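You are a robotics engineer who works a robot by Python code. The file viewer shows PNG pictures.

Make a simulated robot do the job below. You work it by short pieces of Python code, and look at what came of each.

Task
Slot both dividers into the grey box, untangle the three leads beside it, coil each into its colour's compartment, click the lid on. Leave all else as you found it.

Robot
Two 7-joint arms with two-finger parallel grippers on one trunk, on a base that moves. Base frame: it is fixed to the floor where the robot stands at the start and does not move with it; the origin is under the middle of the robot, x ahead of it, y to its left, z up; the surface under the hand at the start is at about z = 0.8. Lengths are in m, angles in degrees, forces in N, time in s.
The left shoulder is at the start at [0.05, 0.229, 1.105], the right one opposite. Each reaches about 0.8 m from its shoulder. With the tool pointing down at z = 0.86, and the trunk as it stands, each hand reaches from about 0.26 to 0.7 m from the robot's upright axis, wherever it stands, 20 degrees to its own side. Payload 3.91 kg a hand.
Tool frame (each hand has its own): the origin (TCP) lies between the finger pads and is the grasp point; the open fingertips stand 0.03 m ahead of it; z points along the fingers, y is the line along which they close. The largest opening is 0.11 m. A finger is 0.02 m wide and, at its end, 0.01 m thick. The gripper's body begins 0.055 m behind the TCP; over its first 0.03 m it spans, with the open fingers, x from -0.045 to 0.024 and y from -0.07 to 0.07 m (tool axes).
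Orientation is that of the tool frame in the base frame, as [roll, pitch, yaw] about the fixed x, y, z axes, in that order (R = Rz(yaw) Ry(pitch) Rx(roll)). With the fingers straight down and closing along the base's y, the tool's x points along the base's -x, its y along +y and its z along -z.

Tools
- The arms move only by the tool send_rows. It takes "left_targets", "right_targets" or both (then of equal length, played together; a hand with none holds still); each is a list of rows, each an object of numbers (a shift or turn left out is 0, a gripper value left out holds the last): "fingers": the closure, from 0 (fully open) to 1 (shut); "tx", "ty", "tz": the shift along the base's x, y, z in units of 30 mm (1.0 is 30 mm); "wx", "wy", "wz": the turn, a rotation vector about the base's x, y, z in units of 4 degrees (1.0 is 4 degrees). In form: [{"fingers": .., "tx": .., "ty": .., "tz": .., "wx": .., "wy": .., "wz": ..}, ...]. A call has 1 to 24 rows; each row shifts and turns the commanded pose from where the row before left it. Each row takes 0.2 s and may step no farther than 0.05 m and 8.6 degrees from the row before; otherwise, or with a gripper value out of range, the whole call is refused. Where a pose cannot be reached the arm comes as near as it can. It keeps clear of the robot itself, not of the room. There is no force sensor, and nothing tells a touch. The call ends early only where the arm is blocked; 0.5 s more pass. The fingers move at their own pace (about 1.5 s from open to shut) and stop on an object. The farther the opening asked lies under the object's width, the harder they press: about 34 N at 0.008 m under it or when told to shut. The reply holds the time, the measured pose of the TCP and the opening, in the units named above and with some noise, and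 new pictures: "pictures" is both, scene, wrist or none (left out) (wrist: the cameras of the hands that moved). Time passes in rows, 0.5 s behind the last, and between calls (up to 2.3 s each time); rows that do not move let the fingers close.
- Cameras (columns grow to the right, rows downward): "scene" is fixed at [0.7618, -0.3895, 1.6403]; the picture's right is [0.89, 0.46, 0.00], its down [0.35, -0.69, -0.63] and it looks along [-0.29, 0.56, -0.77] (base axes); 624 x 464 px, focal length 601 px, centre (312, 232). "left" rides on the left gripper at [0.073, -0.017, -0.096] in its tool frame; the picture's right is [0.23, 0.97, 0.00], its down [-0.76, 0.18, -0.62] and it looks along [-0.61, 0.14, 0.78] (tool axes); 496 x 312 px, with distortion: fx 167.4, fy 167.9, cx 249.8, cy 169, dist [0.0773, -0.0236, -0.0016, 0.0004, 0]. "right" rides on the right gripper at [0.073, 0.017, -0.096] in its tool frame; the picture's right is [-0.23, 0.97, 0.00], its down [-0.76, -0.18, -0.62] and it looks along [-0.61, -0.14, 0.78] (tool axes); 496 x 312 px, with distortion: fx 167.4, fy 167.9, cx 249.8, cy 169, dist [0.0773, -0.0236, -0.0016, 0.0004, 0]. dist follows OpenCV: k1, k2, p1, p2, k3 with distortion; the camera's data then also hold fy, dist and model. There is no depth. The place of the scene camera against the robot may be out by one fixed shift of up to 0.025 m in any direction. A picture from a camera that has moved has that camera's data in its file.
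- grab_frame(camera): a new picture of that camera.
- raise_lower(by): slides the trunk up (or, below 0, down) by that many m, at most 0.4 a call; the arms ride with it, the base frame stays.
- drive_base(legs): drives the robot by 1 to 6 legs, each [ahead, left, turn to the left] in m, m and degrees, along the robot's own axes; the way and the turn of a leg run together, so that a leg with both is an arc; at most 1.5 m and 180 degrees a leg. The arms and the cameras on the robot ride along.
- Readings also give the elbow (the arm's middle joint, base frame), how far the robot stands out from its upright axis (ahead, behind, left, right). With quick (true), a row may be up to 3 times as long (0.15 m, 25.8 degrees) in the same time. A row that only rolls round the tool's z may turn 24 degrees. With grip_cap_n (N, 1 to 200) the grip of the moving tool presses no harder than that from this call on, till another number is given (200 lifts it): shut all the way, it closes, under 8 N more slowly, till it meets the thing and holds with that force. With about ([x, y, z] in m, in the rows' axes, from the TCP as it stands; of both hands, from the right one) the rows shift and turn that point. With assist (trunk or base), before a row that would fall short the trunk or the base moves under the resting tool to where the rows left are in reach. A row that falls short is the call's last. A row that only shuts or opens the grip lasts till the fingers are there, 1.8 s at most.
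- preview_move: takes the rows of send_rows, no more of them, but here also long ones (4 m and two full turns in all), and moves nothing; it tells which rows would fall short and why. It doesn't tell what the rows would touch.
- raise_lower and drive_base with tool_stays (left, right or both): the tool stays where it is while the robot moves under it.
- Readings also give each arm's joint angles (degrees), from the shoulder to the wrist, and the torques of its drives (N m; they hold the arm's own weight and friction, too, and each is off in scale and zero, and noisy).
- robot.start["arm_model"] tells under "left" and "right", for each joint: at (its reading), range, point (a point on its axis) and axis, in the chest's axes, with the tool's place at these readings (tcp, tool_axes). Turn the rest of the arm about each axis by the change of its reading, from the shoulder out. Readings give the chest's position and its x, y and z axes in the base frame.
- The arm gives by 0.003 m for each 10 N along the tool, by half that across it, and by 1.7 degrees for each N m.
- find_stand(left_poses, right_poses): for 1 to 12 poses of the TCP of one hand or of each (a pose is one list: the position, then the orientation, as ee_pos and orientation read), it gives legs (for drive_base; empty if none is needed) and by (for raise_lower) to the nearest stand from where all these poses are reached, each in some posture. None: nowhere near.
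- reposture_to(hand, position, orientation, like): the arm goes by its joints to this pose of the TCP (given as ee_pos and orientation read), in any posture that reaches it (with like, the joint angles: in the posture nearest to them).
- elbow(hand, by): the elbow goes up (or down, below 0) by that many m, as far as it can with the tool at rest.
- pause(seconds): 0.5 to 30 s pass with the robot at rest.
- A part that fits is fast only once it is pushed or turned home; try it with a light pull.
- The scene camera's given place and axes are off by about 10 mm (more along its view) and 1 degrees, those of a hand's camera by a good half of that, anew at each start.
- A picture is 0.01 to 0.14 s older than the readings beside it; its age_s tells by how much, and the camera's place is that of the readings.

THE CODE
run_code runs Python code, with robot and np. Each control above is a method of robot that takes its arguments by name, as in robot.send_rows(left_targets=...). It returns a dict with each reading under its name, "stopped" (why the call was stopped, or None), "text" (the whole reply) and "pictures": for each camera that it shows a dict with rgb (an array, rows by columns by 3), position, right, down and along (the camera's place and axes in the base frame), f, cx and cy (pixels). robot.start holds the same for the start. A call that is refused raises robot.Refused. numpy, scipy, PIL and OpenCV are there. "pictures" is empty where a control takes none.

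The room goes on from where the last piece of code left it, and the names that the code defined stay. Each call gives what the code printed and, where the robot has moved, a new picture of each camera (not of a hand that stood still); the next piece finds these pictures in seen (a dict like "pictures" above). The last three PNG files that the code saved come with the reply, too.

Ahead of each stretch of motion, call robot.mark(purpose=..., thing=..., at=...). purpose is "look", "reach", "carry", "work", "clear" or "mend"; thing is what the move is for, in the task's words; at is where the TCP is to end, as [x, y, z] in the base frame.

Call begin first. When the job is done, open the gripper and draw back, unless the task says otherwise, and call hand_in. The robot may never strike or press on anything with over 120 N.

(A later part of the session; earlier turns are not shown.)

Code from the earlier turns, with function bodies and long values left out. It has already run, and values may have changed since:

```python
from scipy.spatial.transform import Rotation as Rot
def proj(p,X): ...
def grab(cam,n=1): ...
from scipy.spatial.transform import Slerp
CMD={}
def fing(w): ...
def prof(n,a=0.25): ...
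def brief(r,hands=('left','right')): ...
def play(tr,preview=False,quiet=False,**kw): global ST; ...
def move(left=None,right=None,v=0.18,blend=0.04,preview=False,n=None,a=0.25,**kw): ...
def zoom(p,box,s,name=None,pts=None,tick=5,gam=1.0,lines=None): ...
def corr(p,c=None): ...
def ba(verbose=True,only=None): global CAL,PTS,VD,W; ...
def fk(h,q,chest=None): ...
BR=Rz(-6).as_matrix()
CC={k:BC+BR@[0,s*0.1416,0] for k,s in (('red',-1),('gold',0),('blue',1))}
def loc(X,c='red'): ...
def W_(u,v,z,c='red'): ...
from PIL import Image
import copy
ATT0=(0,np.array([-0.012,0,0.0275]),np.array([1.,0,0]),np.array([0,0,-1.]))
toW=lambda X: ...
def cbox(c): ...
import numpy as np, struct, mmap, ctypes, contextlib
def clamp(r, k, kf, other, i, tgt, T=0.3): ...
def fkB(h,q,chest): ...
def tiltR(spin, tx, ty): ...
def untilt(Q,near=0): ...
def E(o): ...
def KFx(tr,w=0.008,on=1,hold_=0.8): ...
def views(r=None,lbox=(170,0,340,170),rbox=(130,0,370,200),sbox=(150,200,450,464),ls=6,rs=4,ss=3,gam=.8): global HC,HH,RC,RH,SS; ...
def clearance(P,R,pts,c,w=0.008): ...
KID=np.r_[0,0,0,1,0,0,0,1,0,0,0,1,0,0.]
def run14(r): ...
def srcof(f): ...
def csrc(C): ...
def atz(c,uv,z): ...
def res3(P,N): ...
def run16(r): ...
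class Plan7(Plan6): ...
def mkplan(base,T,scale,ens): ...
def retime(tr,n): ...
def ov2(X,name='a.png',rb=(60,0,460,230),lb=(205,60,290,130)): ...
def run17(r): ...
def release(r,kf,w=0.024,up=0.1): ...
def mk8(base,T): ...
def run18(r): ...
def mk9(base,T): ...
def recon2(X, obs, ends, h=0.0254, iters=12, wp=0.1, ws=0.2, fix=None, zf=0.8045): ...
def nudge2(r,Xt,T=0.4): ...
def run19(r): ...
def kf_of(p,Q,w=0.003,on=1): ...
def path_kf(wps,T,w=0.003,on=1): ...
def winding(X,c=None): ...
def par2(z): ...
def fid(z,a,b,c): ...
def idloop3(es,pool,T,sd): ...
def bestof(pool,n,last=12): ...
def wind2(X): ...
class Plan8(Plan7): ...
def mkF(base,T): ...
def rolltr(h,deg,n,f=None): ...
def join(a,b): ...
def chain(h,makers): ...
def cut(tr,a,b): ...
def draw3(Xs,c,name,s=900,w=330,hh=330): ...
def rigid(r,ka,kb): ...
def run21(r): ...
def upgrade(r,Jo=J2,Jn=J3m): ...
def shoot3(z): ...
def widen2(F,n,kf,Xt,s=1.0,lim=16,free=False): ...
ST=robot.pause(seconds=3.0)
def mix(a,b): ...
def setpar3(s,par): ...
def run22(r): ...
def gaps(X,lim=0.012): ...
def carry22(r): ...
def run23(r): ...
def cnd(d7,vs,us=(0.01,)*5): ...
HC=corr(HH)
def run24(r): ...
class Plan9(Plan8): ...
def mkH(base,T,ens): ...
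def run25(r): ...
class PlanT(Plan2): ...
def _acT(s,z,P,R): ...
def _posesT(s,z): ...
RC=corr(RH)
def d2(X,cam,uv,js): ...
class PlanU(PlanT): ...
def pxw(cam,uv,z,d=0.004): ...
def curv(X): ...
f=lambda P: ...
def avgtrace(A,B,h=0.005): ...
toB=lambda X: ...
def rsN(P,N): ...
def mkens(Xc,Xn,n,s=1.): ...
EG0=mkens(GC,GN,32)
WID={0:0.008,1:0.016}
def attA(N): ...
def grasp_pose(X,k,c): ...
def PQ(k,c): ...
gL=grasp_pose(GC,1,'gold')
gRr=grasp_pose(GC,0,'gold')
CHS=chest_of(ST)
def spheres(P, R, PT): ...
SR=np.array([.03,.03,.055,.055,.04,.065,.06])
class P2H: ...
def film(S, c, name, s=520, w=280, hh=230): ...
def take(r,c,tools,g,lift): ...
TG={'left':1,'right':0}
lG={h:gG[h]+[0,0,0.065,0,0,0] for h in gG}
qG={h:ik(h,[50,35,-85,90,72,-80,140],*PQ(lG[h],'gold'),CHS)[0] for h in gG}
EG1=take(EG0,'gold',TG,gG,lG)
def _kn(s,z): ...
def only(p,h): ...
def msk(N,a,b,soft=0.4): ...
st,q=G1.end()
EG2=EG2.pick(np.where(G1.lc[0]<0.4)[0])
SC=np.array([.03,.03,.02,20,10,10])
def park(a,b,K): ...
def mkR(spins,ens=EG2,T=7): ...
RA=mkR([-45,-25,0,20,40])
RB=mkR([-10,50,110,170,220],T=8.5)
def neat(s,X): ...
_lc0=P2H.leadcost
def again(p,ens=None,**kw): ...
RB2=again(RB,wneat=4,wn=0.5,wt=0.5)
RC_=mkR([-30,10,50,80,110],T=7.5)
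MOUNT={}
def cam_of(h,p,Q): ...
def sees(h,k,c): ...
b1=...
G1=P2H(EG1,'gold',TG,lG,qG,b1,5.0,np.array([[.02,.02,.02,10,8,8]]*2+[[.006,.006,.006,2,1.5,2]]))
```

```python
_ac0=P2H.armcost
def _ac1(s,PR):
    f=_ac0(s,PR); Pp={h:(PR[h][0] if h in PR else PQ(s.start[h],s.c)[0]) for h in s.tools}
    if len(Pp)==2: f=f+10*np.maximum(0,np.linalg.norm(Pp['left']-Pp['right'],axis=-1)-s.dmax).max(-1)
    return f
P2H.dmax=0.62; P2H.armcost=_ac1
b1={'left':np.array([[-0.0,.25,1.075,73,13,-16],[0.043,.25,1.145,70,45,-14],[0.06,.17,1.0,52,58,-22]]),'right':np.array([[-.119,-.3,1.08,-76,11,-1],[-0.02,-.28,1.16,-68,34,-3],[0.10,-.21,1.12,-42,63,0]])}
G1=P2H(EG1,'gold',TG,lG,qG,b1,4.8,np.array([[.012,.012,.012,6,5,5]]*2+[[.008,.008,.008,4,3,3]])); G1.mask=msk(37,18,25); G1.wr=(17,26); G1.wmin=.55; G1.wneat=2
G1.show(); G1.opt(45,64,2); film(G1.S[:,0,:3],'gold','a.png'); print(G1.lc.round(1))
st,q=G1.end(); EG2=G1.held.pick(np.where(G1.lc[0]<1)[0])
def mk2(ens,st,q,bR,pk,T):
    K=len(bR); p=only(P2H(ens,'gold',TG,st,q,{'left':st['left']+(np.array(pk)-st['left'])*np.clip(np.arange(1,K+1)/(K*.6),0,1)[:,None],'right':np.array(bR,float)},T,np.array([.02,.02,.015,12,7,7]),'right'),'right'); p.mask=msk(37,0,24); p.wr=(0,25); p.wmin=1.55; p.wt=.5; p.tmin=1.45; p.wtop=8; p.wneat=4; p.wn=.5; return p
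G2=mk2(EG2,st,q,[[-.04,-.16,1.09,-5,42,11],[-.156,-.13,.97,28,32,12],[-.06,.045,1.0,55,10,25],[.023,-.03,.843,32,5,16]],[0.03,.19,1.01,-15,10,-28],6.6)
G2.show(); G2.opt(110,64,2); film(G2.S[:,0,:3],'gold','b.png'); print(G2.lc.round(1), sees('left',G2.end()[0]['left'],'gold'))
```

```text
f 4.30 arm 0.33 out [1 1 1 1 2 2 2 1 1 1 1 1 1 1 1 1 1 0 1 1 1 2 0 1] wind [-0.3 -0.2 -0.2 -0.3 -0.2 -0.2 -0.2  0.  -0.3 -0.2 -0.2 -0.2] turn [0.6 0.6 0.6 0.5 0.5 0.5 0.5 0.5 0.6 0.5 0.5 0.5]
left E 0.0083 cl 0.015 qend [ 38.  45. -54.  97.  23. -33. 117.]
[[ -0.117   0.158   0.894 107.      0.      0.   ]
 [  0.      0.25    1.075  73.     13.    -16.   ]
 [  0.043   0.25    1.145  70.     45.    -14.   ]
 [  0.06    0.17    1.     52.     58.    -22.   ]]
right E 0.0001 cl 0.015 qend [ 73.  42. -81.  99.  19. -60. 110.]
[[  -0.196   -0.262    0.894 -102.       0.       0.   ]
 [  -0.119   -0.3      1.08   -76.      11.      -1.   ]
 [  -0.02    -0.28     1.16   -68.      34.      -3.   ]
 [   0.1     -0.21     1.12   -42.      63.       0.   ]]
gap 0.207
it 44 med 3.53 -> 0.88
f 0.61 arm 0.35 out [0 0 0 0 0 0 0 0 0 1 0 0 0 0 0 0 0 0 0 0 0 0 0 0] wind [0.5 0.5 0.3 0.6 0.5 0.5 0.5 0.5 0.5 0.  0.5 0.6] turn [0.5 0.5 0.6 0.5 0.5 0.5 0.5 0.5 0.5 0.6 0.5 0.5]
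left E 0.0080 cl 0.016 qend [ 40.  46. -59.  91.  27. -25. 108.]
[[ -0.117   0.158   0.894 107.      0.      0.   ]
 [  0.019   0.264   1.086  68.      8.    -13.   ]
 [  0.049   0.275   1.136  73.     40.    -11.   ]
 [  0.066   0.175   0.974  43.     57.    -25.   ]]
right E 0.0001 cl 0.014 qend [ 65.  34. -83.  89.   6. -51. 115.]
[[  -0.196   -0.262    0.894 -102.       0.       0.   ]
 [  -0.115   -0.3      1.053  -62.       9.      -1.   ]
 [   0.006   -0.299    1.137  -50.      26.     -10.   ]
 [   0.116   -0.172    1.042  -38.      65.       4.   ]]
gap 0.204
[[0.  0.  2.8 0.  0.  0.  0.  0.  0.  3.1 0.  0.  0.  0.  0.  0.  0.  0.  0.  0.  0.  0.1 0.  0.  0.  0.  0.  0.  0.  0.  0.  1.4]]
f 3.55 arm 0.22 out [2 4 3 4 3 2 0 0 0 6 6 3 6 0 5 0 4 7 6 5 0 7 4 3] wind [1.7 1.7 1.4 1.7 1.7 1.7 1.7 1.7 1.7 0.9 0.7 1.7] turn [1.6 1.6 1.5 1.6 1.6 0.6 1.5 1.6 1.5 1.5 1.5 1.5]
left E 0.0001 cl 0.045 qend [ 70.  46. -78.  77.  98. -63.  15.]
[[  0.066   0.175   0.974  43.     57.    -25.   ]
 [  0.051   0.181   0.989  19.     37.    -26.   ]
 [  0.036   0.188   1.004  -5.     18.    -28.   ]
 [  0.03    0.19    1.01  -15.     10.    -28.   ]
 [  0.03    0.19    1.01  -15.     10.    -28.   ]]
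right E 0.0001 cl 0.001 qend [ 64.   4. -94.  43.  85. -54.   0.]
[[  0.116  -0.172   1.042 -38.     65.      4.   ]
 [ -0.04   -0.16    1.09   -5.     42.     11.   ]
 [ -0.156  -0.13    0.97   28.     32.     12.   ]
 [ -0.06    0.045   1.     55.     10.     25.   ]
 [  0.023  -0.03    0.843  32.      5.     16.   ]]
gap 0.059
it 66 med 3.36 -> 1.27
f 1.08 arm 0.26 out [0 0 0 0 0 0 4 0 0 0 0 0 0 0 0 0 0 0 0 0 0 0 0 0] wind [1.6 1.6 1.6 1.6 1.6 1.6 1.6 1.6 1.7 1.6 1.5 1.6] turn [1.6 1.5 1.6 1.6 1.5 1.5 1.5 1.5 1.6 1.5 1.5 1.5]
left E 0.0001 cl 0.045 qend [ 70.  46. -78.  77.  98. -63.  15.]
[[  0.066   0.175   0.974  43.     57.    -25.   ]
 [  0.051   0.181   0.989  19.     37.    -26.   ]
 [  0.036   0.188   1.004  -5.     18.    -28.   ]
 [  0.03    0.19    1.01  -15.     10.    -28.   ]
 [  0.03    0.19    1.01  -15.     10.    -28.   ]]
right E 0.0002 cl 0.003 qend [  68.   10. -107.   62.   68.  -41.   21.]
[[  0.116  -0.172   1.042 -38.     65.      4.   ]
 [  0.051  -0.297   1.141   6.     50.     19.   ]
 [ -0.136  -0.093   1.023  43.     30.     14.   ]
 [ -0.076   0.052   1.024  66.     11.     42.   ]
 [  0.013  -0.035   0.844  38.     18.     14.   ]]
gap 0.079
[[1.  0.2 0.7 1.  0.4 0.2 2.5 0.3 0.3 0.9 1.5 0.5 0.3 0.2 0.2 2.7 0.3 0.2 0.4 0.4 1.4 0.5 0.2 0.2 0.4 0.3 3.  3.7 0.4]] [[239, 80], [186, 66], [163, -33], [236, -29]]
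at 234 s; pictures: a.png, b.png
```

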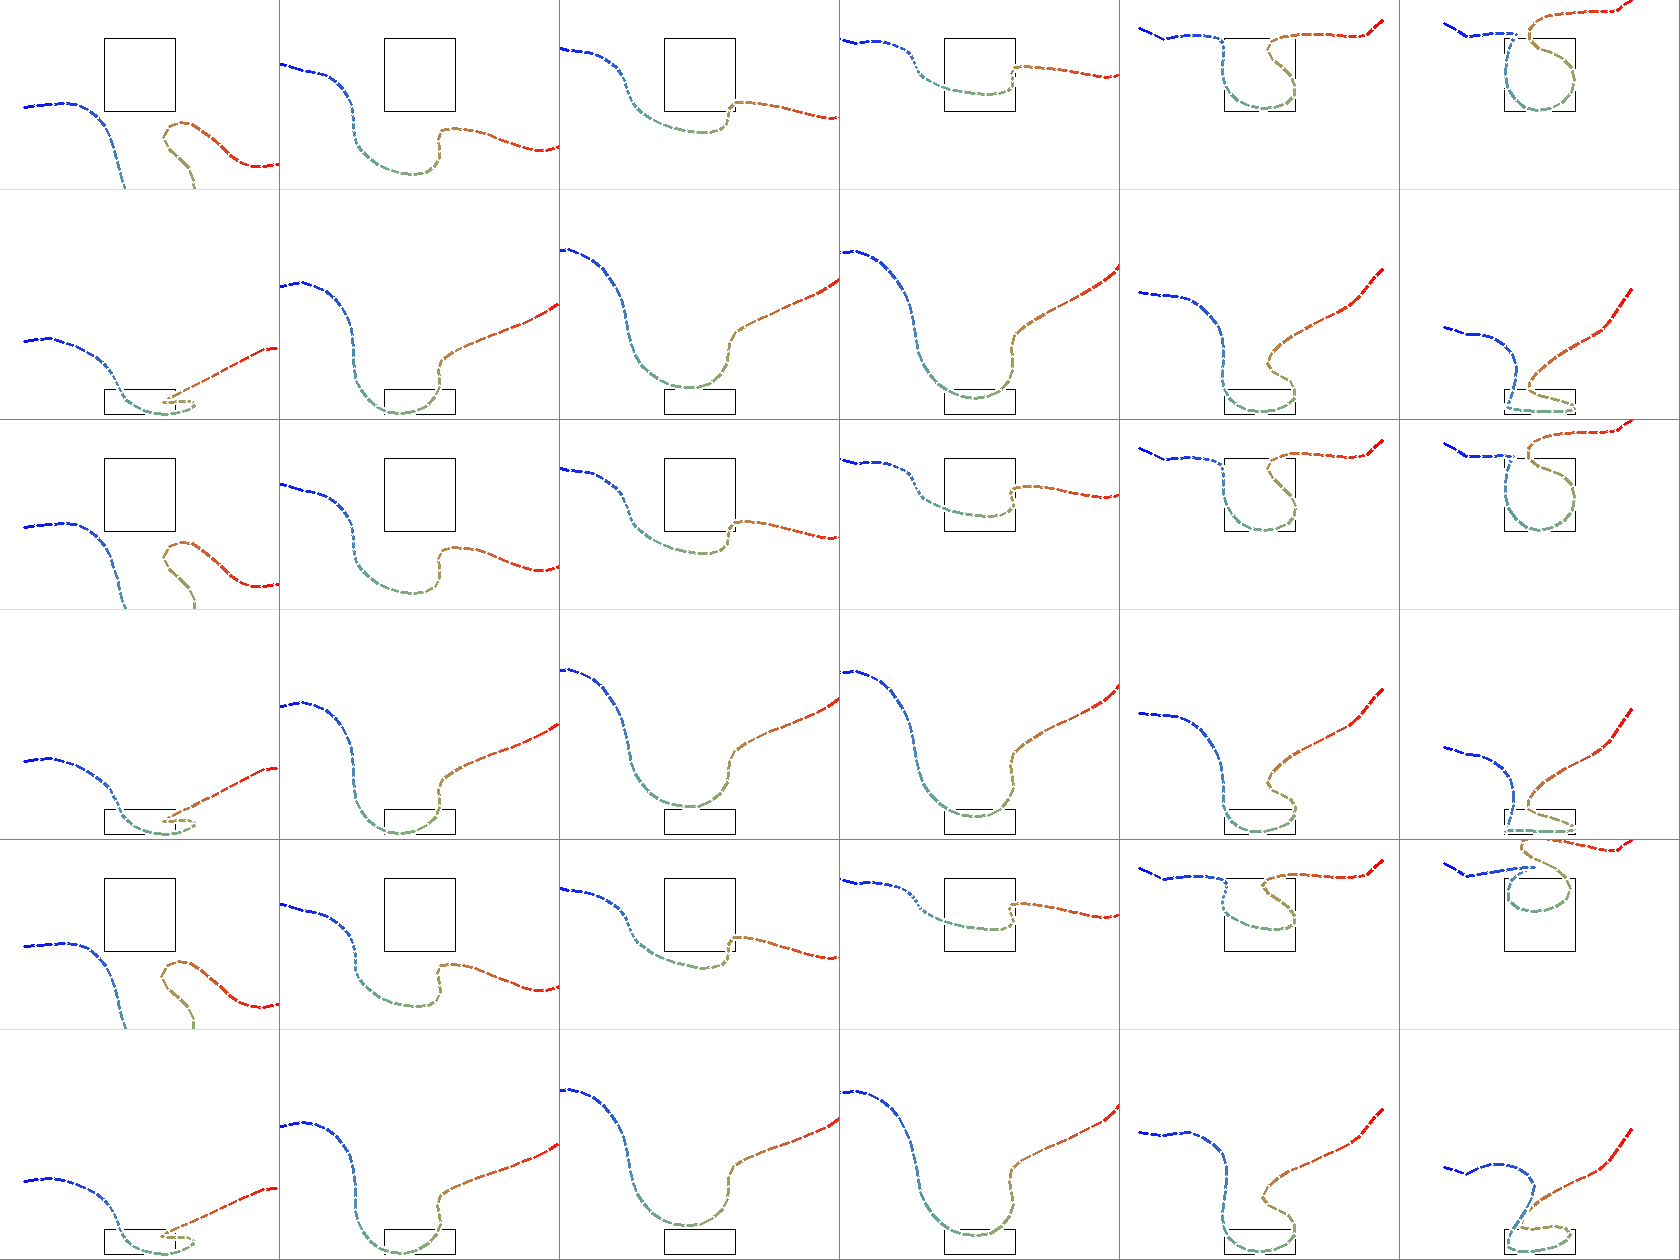

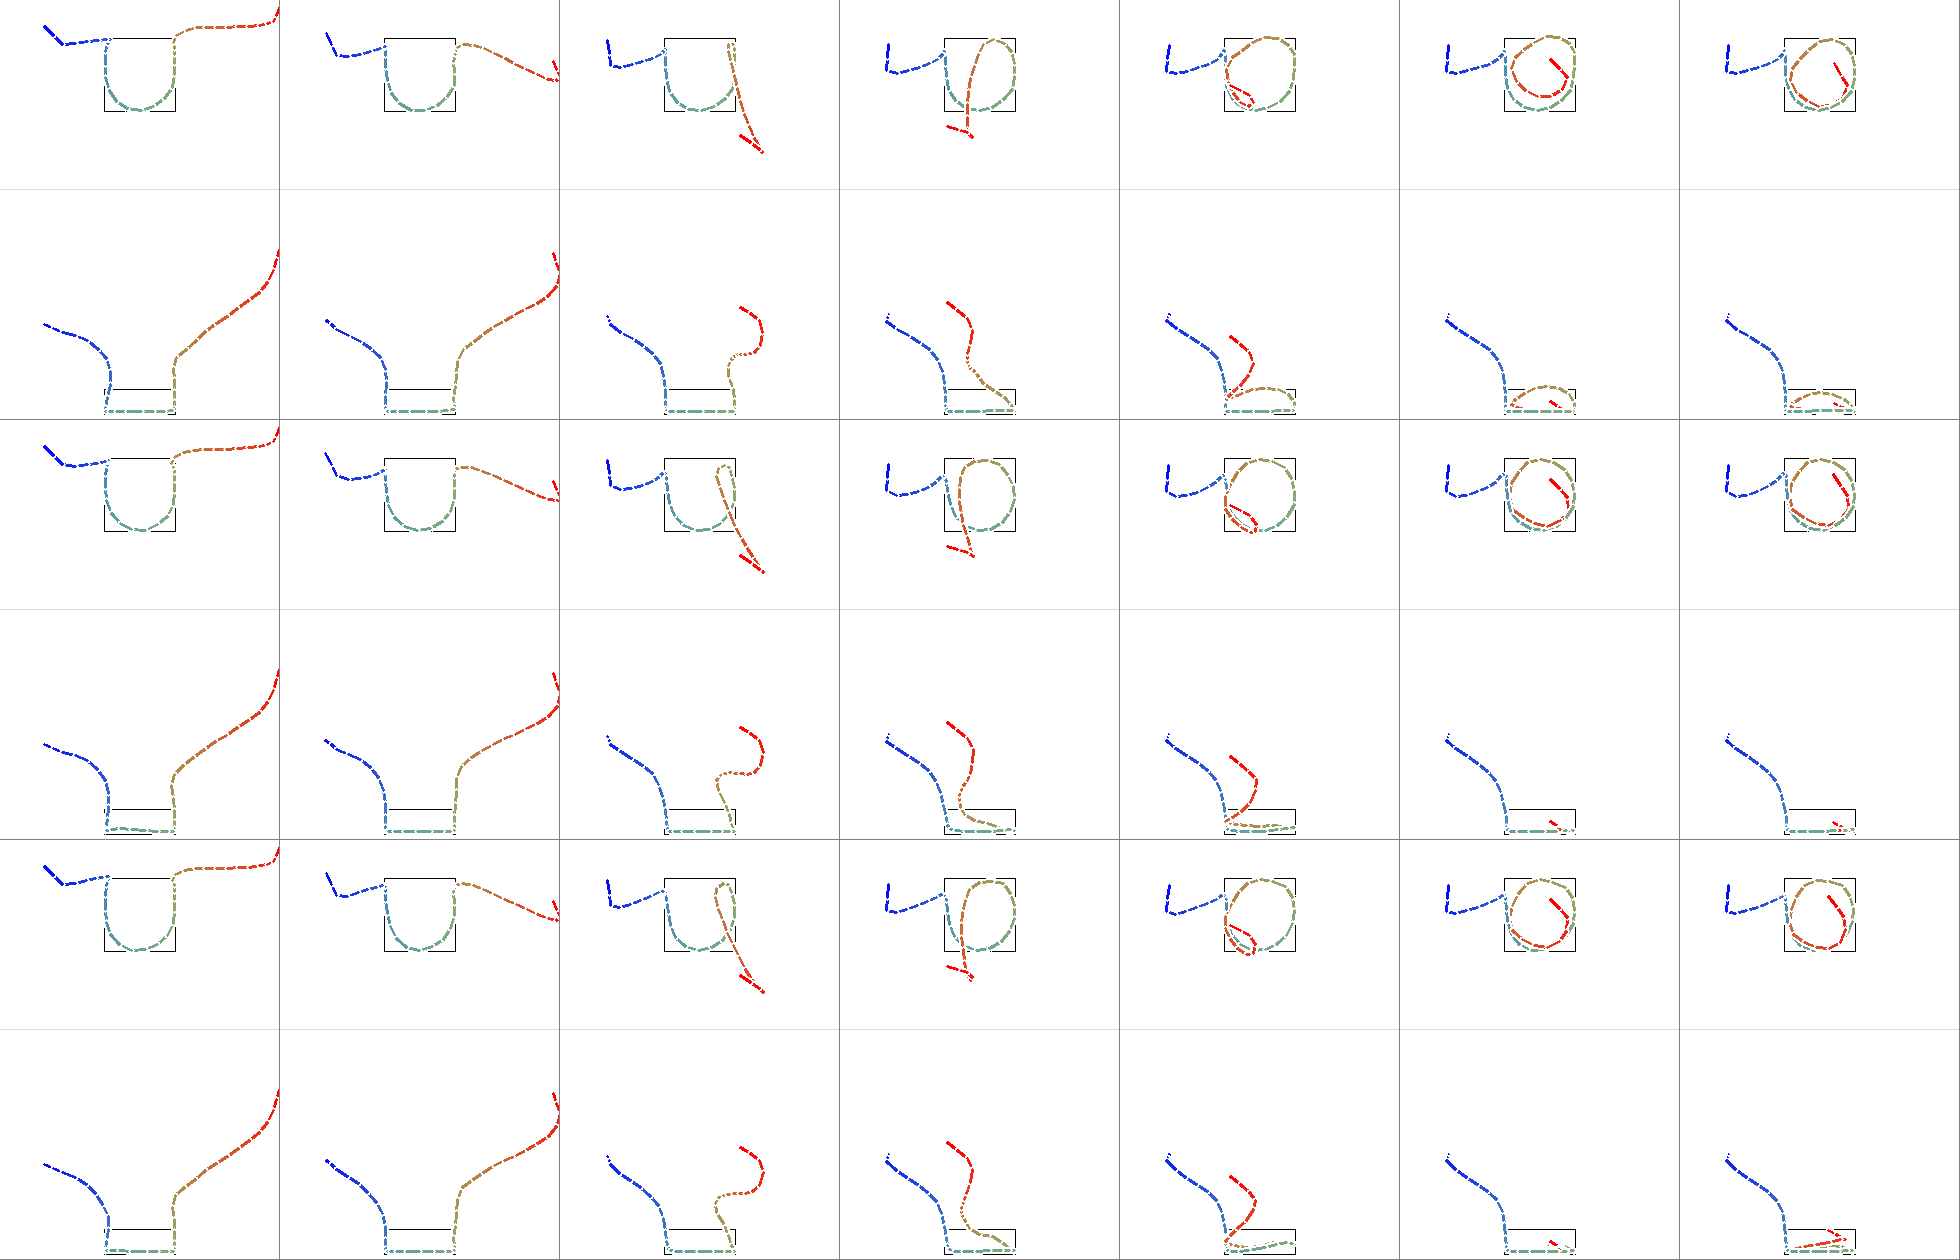

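```python
def ikJ3(h,p,Q,q,j3):
    from scipy.optimize import least_squares
    def f(x):
        qq=np.insert(x,2,j3); X_,R_,_,_=fk(h,qq,CHS); return np.r_[X_-p,0.25*(Q*Rot.from_matrix(R_).inv()).as_rotvec()]
    s=least_squares(f,np.delete(np.array(q,float),2)); return np.insert(s.x,2,j3),np.linalg.norm(s.fun)
gL2=gL.copy(); gL2[3]=100
hov={'left':gL2+[0,0,0.09,0,0,0],'right':gRr+[0,0,0.09,0,0,0]}
for h in hov:
    for j3 in (-70,-85,-100,-115):
        q_,e_=ikJ3(h,*PQ(hov[h],'gold'),[50,40,-85,95,65,-80,150],j3); print(h,q_.round(),round(e_,4),fk(h,q_,CHS)[2][3].round(2))
def jpath(h,q1,n=14):
    q0_=np.array(ST[h+'_joint angles'],float); Q=q0_+np.linspace(0,1,n)[:,None]*(np.array(q1)-q0_); x,R,pts,ax=fkB(h,Q,CHS); cl=clearance(x,R,pts,'gold',0.03)
    o='left' if h=='right' else 'right'; xo,Ro,po,_=fkB(o,np.array(ST[o+'_joint angles'],float)[None],CHS); d=(np.linalg.norm(spheres(x,R,pts)[:,:,None]-spheres(xo,Ro,po)[:,None],axis=-1)-SR[:,None]-SR).min((1,2))
    print(np.c_[x,cl,d].round(3))
qLh=ikJ3('left',*PQ(hov['left'],'gold'),[50,40,-85,95,65,-80,150],-95)[0]; qRh=ikJ3('right',*PQ(hov['right'],'gold'),[50,40,-85,95,65,-80,150],-90)[0]
jpath('left',qLh); jpath('right',qRh)
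```

```text
left [ 50.  42. -70. 103.  60. -88. 162.] 0.0 [0.47 0.39 1.13]
left [ 61.  44. -85. 103.  66. -80. 166.] 0.0 [0.49 0.39 1.17]
left [  73.   44. -100.  103.   72.  -72.  169.] 0.0 [0.51 0.39 1.21]
left [  84.   41. -115.  103.   78.  -63.  172.] 0.0 [0.52 0.38 1.25]
right [ 42.  58. -70. 120.  59. -84. 156.] 0.0 [ 0.31 -0.51  1.15]
right [ 55.  60. -85. 120.  62. -78. 159.] 0.0 [ 0.33 -0.52  1.18]
right [  68.   59. -100.  120.   65.  -72.  162.] 0.0 [ 0.35 -0.52  1.21]
right [  81.   57. -115.  120.   67.  -65.  165.] 0.0 [ 0.37 -0.51  1.24]
[[0.73  0.152 1.086 0.061 0.22 ]
 [0.752 0.13  1.09  0.044 0.201]
 [0.773 0.115 1.092 0.018 0.191]
 [0.791 0.105 1.089 0.012 0.187]
 [0.805 0.1   1.082 0.012 0.188]
 [0.814 0.1   1.069 0.013 0.191]
 [0.817 0.102 1.05  0.021 0.189]
 [0.813 0.105 1.028 0.022 0.171]
 [0.8   0.109 1.003 0.054 0.159]
 [0.778 0.113 0.978 0.076 0.153]
 [0.749 0.117 0.955 0.062 0.155]
 [0.713 0.121 0.937 0.045 0.154]
 [0.671 0.125 0.924 0.036 0.138]
 [0.627 0.129 0.918 0.035 0.134]]
[[ 0.679 -0.16   0.972  0.084  0.22 ]
 [ 0.668 -0.172  0.965  0.078  0.242]
 [ 0.656 -0.183  0.958  0.072  0.265]
 [ 0.644 -0.194  0.952  0.067  0.279]
 [ 0.631 -0.204  0.946  0.062  0.281]
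 [ 0.618 -0.214  0.941  0.056  0.284]
 [ 0.605 -0.224  0.936  0.051  0.288]
 [ 0.591 -0.233  0.932  0.047  0.295]
 [ 0.578 -0.242  0.928  0.043  0.305]
 [ 0.563 -0.251  0.925  0.041  0.318]
 [ 0.549 -0.259  0.923  0.038  0.334]
 [ 0.534 -0.266  0.921  0.037  0.35 ]
 [ 0.519 -0.273  0.919  0.036  0.347]
 [ 0.504 -0.28   0.919  0.035  0.35 ]]
at 234 s; pictures: none, as the robot has not moved
```

```python
gL2[3]=97; hov['left']=gL2+[0,0,0.09,0,0,0]
pR,QR=PQ(hov['right'],'gold'); pL,QL=PQ(hov['left'],'gold')
p0,Q0,f0=CMD['right']; n=14; u=prof(n,.25); k0=np.r_[loc(p0,'gold')[0],untilt(Q0,120)]; Y=k0+u[:,None]*(hov['right']-k0); Y[:,2]+=0.02*np.sin(np.pi*u)
P_=CC['gold']*[1,1,0]+Y[:,:3]@BR.T; P_+=(p0-P_[0])*(1-u)[:,None]; trR=(P_,Rot.from_matrix(tiltR(Y[:,3],Y[:,4],Y[:,5])),np.full(n+1,fing(0.026)))
pl_,Ql_,fl_=CMD['left']; trL=(np.tile(pl_,(n+1,1)),Rot.concatenate([Ql_]*(n+1)),np.r_[fl_,np.full(n,fing(0.03))])
pv=play({'right':trR},True)
if 'every row' in pv['text']:
    robot.mark(purpose='reach',thing='gold lead (small plug)',at=pR.round(3).tolist())
    play({'right':trR,'left':trL},quick=True)
    robot.mark(purpose='reach',thing='gold lead (USB plug)',at=pL.round(3).tolist())
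    qLh=ikJ3('left',pL,QL,[50,40,-85,95,65,-80,150],-78)[0]
    ST=robot.reposture_to(hand='left',position=pL.tolist(),orientation=QL.as_euler('xyz',degrees=True).tolist(),like=qLh.tolist()); CMD['left']=[pL,QL,CMD['left'][2]]; brief(ST)
    views(lbox=(150,20,350,200),rbox=(150,20,350,200),ls=5,rs=5)
```

```text
14 rows: every row is in reach
t 236.8 stopped None
right [0.5033, -0.2798, 0.9193] [-179.8, 0.0, 77.9] open 0.0258 err mm [-1.1  0.3  0.8] deg [ 0.   0.2 -0.3]
   J [44.9, 58.8, -72.8, 120.5, 59.6, -82.4, 156.4] T [7.44, 3.61, 7.45, 2.42, -0.16, 0.29, 0.07] elb [0.3176, -0.5113, 1.1581]
left [0.7308, 0.153, 1.086] [179.9, -60.8, -90.2] open 0.0303 err mm [-1.2 -0.9  1. ] deg [ 0.2  0.  -0.3]
   J [98.0, 54.9, -121.8, 81.0, -10.6, 54.6, -100.0] T [13.31, -0.86, 6.33, -0.93, 0.66, 0.11, 0.01] elb [0.4813, 0.4357, 1.2996]
t 242.5 stopped None
left [0.6257, 0.1303, 0.9181] [-180.0, -0.1, -82.8] open 0.0303 err mm [-1.2  0.9 -0.4] deg [-0.1 -0.   0.2]
   J [54.6, 43.5, -76.3, 103.7, 62.9, -84.8, 161.5] T [11.14, 2.71, 6.07, 2.31, -0.07, 0.04, -0.03] elb [0.4822, 0.3899, 1.1423]
right [0.5034, -0.2796, 0.9194] [-179.8, 0.0, 78.1] open 0.0258 err mm [-1.   0.5  0.9] deg [ 0.   0.2 -0.1]
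   J [45.6, 59.0, -73.3, 120.7, 60.0, -82.4, 156.3] T [7.42, 2.54, 6.34, 2.76, -0.29, 0.19, 0.05] elb [0.3199, -0.5111, 1.1608]
at 242 s; pictures: scene, right, left, a.png, b.png
```

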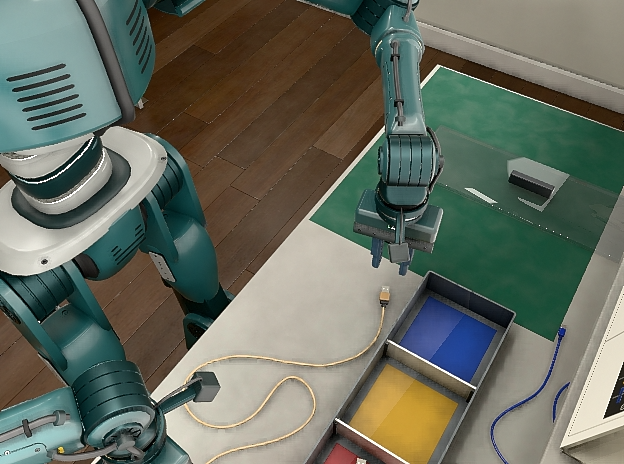

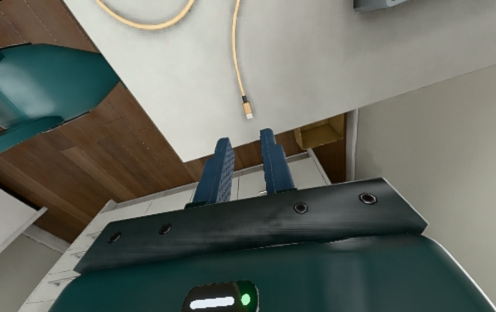

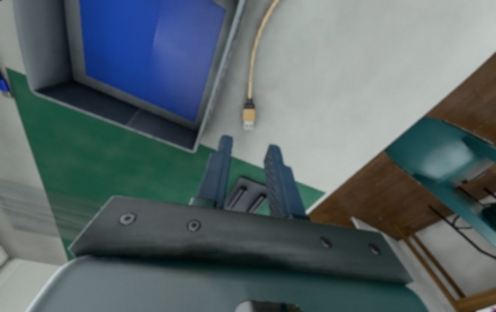

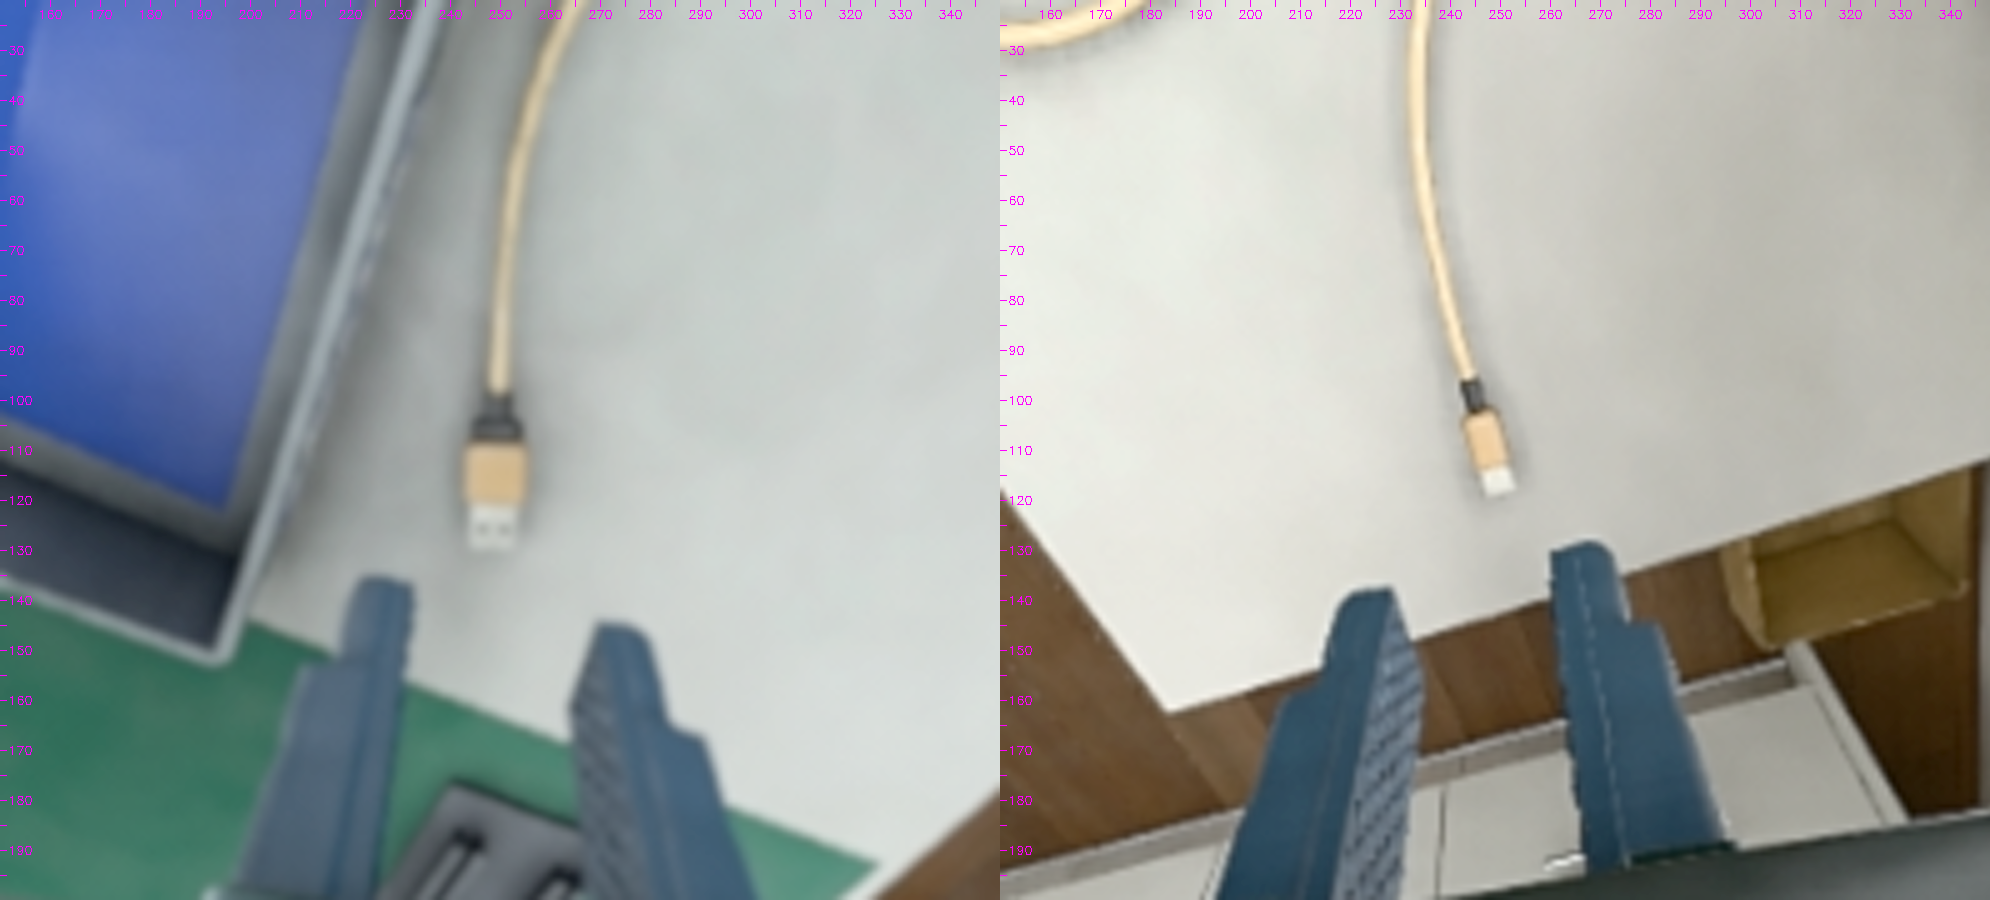

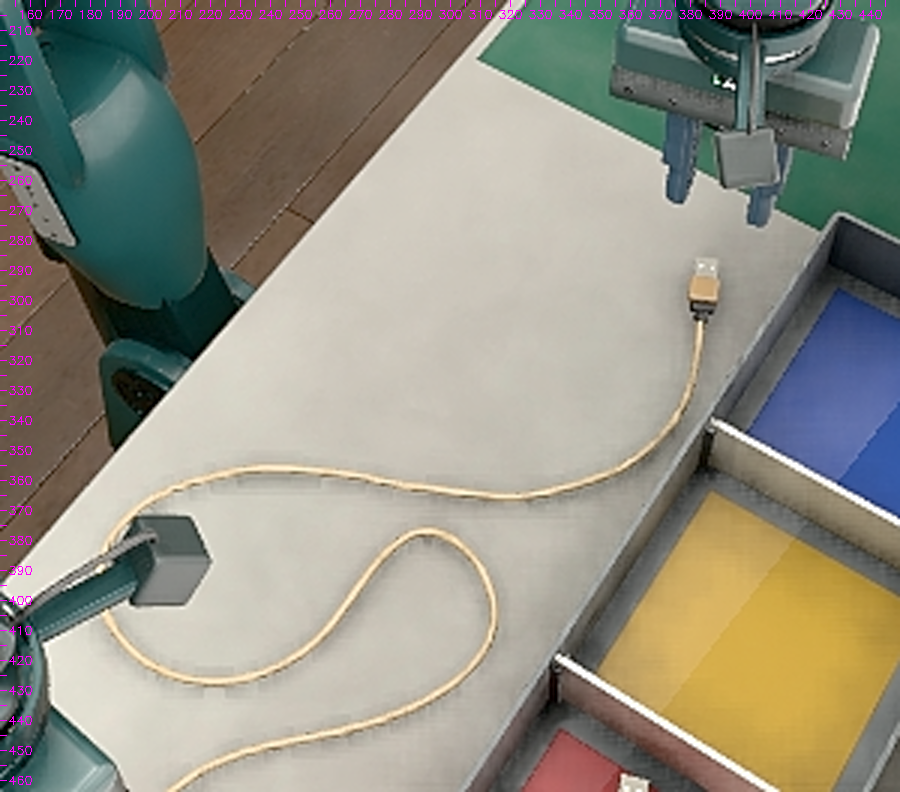

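```python
def plugm(c,tip,body,rel,z,comp):
    a,b,r_=[atz(c,p,z) for p in (tip,body,rel)]; t=a-r_; print('tip',a.round(4),'body',b.round(4),'relief',r_.round(4),'len',np.linalg.norm(t).round(4),'head',np.degrees(np.arctan2(t[1],t[0])).round(1),'loc',loc(b,comp)); return b,np.degrees(np.arctan2(t[1],t[0]))
bL,hL=plugm(HC,(248.3,129.5),(249,114.7),(249.6,98),0.805,'gold'); bR_,hR=plugm(RC,(250,118.5),(247.3,107.5),(243.8,95.5),0.8035,'gold')
print(gL,gRr)
```

```text
tip [0.622 0.151 0.805] body [0.627 0.132 0.805] relief [0.633 0.113 0.805] len 0.0398 head 107.5 loc [[-0.117  0.16   0.805]]
tip [ 0.503 -0.293  0.803] body [ 0.505 -0.279  0.803] relief [ 0.508 -0.265  0.803] len 0.0287 head -99.9 loc [[-0.195 -0.261  0.803]]
[ -0.117   0.158   0.829 107.003   0.      0.   ] [  -0.196   -0.262    0.829 -101.843    0.       0.   ]
at 242 s; pictures: none, as the robot has not moved
```

```python
gG={'left':np.array([-0.1158,0.1595,0.8298,98,0,0]),'right':np.array([-0.1942,-0.2612,0.8285,-100.5,0,0])}
robot.mark(purpose='reach',thing='gold lead (both plugs)',at=PQ(gG['left'],'gold')[0].round(3).tolist())
move(left=[PQ(gG['left'],'gold')],right=[PQ(gG['right'],'gold')],v=0.1)
def grip2(f):
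    global ST
    ST=robot.send_rows(left_targets=[dict(fingers=f)],right_targets=[dict(fingers=f)]); CMD['left'][2]=f; CMD['right'][2]=f; brief(ST)
grip2(1.0)
views(lbox=(200,80,300,180),rbox=(200,80,300,180),ls=7,rs=7)
```

```text
t 244.4 stopped None
left [0.6273, 0.132, 0.8302] [179.8, -0.2, -81.8] open 0.0302 err mm [-0.9  1.3  0.4] deg [-0.2  0.2  0.2]
   J [47.0, 38.8, -78.8, 91.5, 56.3, -74.7, 158.1] T [10.15, 1.71, 4.84, 1.98, -0.22, 0.06, 0.05] elb [0.4695, 0.372, 1.1125]
right [0.5065, -0.2803, 0.832] [-179.8, 0.0, 79.0] open 0.0258 err mm [ 0.2 -0.8  3.5] deg [ 0.   0.2 -0.5]
   J [39.3, 53.1, -78.5, 107.7, 52.0, -71.8, 152.7] T [7.18, 4.79, 6.37, 3.05, -0.36, 0.24, 0.05] elb [0.3197, -0.4896, 1.126]
t 245.2 stopped None
left [0.6276, 0.13, 0.8293] [179.9, -0.2, -81.8] open 0.0148 err mm [-0.6 -0.7 -0.5] deg [-0.2  0.1  0.2]
   J [47.0, 38.8, -78.8, 91.5, 56.1, -74.6, 158.1] T [9.6, 2.38, 4.23, 2.65, 0.24, -0.11, 0.0] elb [0.4695, 0.372, 1.1125]
right [0.5064, -0.2803, 0.832] [-179.8, 0.0, 79.0] open 0.0082 err mm [ 0.1 -0.8  3.5] deg [ 0.   0.2 -0.5]
   J [39.3, 53.1, -78.5, 107.8, 51.9, -71.8, 152.7] T [6.92, 3.63, 6.18, 3.84, -0.24, 0.21, 0.17] elb [0.3245, -0.4927, 1.1256]
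at 245 s; pictures: scene, right, left, a.png, b.png
```

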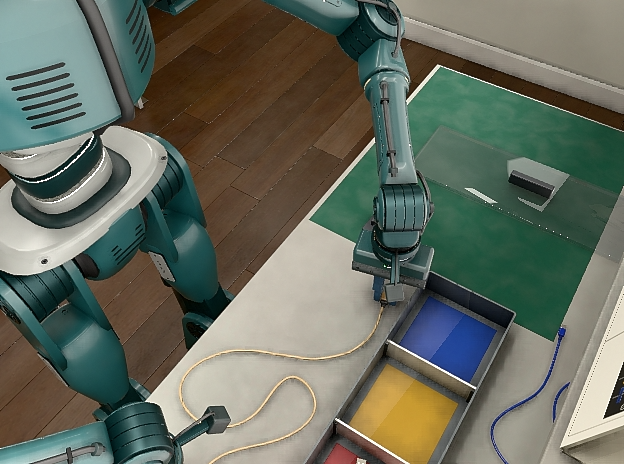

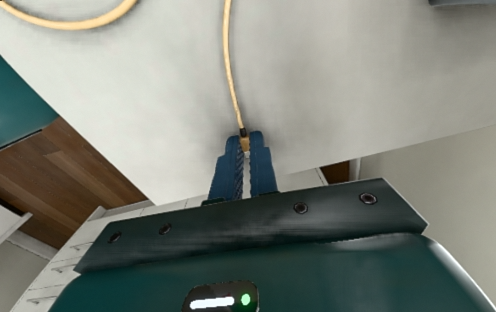

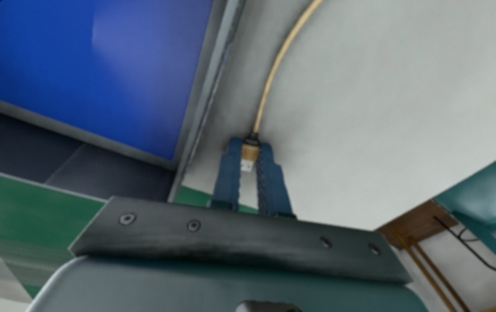

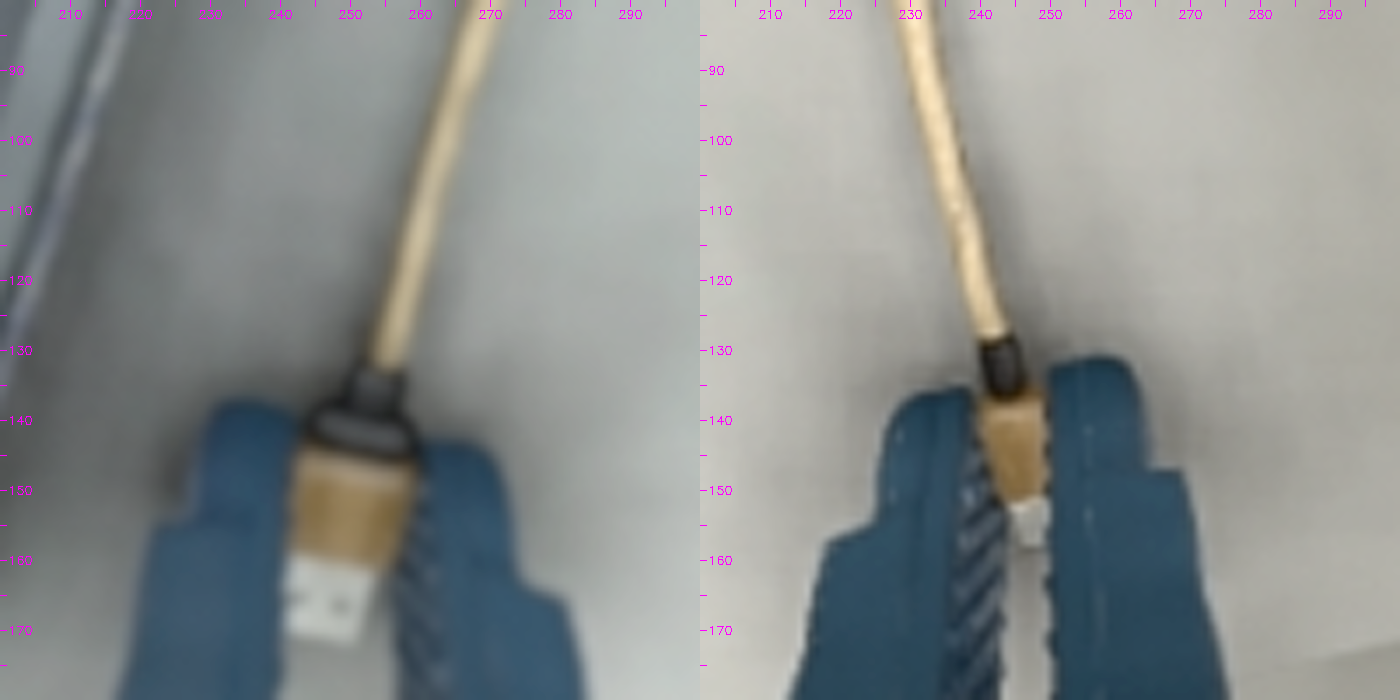

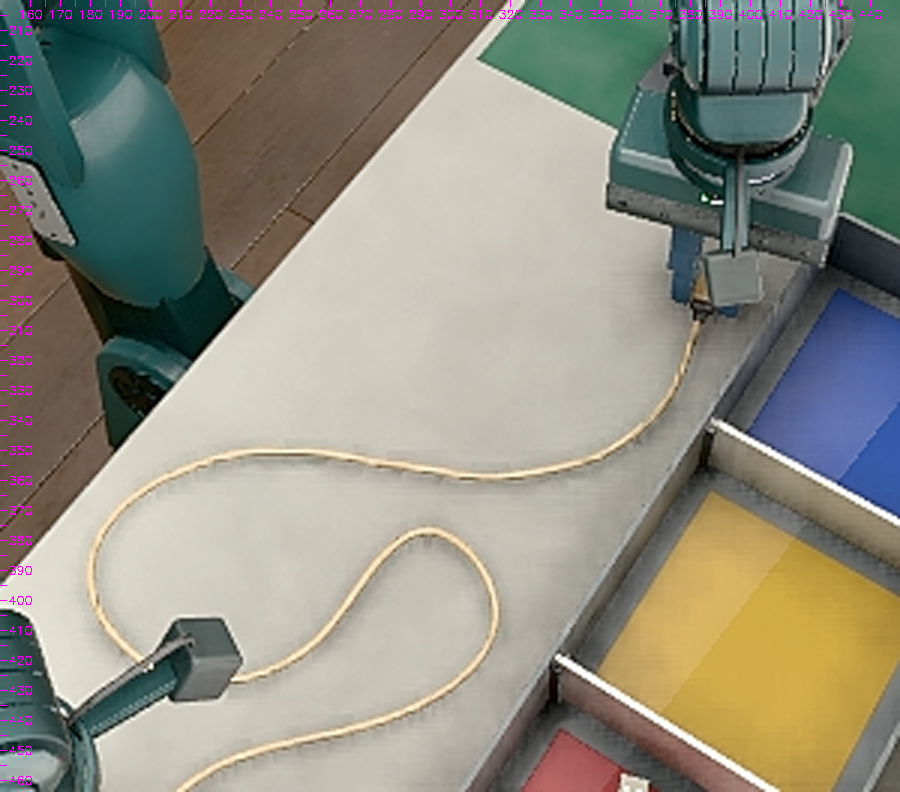

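```python
def seg2(p,ka,kb,ramp=3,slow=1.0,pre=0,fadeN=10):
    PR=p.poses(p.z[None]); a=ramp if ka>0 else 0; b=ramp if kb<p.n else 0; n=int(np.ceil((kb-ka)/4*slow+(a+b)/2)); w=np.ones(n); out={}
    if a: w[:a]=(np.arange(a)+.5)/a
    if b: w[-b:]=(np.arange(b)[::-1]+.5)/b
    u=np.r_[np.full(pre,ka),np.clip(ka+np.r_[0,np.cumsum(w)]/w.sum()*(kb-ka),0,p.n)]; n+=pre; i=np.arange(p.n+1)
    for h,(P,R) in PR.items():
        P=np.c_[[np.interp(u,i,P[0,:,k]) for k in range(3)]].T; Q=Slerp(i,Rot.from_matrix(R[0]))(u); x=np.clip(np.arange(n+1)/min(n,fadeN),0,1); fade=(1-x*x*(3-2*x))[:,None]
        P+=fade*(CMD[h][0]-P[0]); Q=Rot.from_rotvec(fade*(CMD[h][1]*Q[0].inv()).as_rotvec())*Q; out[h]=(P,Q,np.full(n+1,CMD[h][2]))
    return out
def steps(tr): return {h:(np.linalg.norm(np.diff(t[0],axis=0),axis=1).max().round(3),np.degrees((t[1][1:]*t[1][:-1].inv()).magnitude()).max().round(1),len(t[0])-1) for h,t in tr.items()}
def kf2(tr,tools,hold=0.8):
    n=len(next(iter(tr.values()))[0]); K=[None,None]
    for h,k in tools.items(): K[k]=KFx(tr[h] if h in tr else (np.tile(CMD[h][0],(n,1)),Rot.concatenate([CMD[h][1]]*n),None),WID[k],1,hold)
    L=len([a for a in K if a is not None][0]); return [a if a is not None else np.repeat(KID[None],L,0) for a in K]
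def go(tr,purpose,thing,**kw):
    pv=play(tr,True); h=list(tr)[0]; print(steps(tr))
    if 'every row' not in pv['text']: return False
    q_=any(v[0]>0.0495 or v[1]>8.5 for v in steps(tr).values())
    robot.mark(purpose=purpose,thing=thing,at=tr[h][0][-1].round(3).tolist()); r=play(tr,**({'quick':True} if q_ else {}),**kw); return not r['stopped']
tr=seg2(G1,0,52,pre=2,fadeN=6,slow=1.1); print(steps(tr)); print(loc(tr['left'][0],'gold')[:8])
# start state with the real grasps
EGa=EG0.pick(range(32)); kf={k:kf_of(*PQ(gG[h],'gold'),WID[k],1) for h,k in TG.items()}
for h,k in TG.items():
    i,p,t,d=ATT0 if k==0 else attA(37); p=p+([-0.002,0,0.0035] if k==0 else [0,0,0]); clamp(EGa,k,kf[k],kf[1-k],np.full(32,i),(p,t,d),0.2)
KA=kf2(tr,TG); EGb=EGa.pick(range(32)); S_=EGb.run(*KA,5); film(S_[:,:2],'gold','c.png')
if go(tr,'carry','gold lead'):
    SS=grab('scene',3); HH=grab('left',2); HC=corr(HH); RH=grab('right',2); RC=corr(RH)
    Image.fromarray(zoom(SS,(250,120,624,464),4,gam=.8)).save('a.png')
    Image.fromarray(zoom(SS,(250,120,624,464),3,lines=[proj(W['S'],toW(x)) for x in EGb.X[:10]])).save('b.png')
```

```text
{'left': (np.float64(0.04), np.float64(6.4), 18), 'right': (np.float64(0.029), np.float64(5.8), 18)}
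[[-0.116  0.159  0.83 ]
 [-0.116  0.159  0.835]
 [-0.116  0.159  0.846]
 [-0.113  0.161  0.866]
 [-0.104  0.168  0.894]
 [-0.089  0.179  0.926]
 [-0.069  0.195  0.957]
 [-0.049  0.21   0.984]]
18 rows: every row is in reach
{'left': (np.float64(0.04), np.float64(6.4), 18), 'right': (np.float64(0.029), np.float64(5.8), 18)}
t 249.0 stopped None
left [0.802, 0.2397, 1.1436] [-149.9, -4.4, -109.9] open 0.0148 err mm [0.4 0.7 0.1] deg [ 0.3 -0.  -0. ]
   J [70.5, 55.7, -57.3, 90.4, 74.3, -76.1, 107.3] T [12.76, 2.68, 6.69, 1.18, -0.11, 0.51, 0.05] elb [0.4703, 0.4396, 1.2272]
right [0.6545, -0.3466, 1.1251] [172.8, 17.9, 125.9] open 0.0082 err mm [-1.1 -1.  -0.1] deg [ 0.2  0.1 -0.4]
   J [75.4, 54.8, -66.6, 107.6, 66.4, -98.2, 94.0] T [10.42, 1.15, 8.71, -0.97, -0.56, 0.31, 0.08] elb [0.3783, -0.504, 1.238]
at 249 s; pictures: scene, right, left, c.png, a.png, b.png
```

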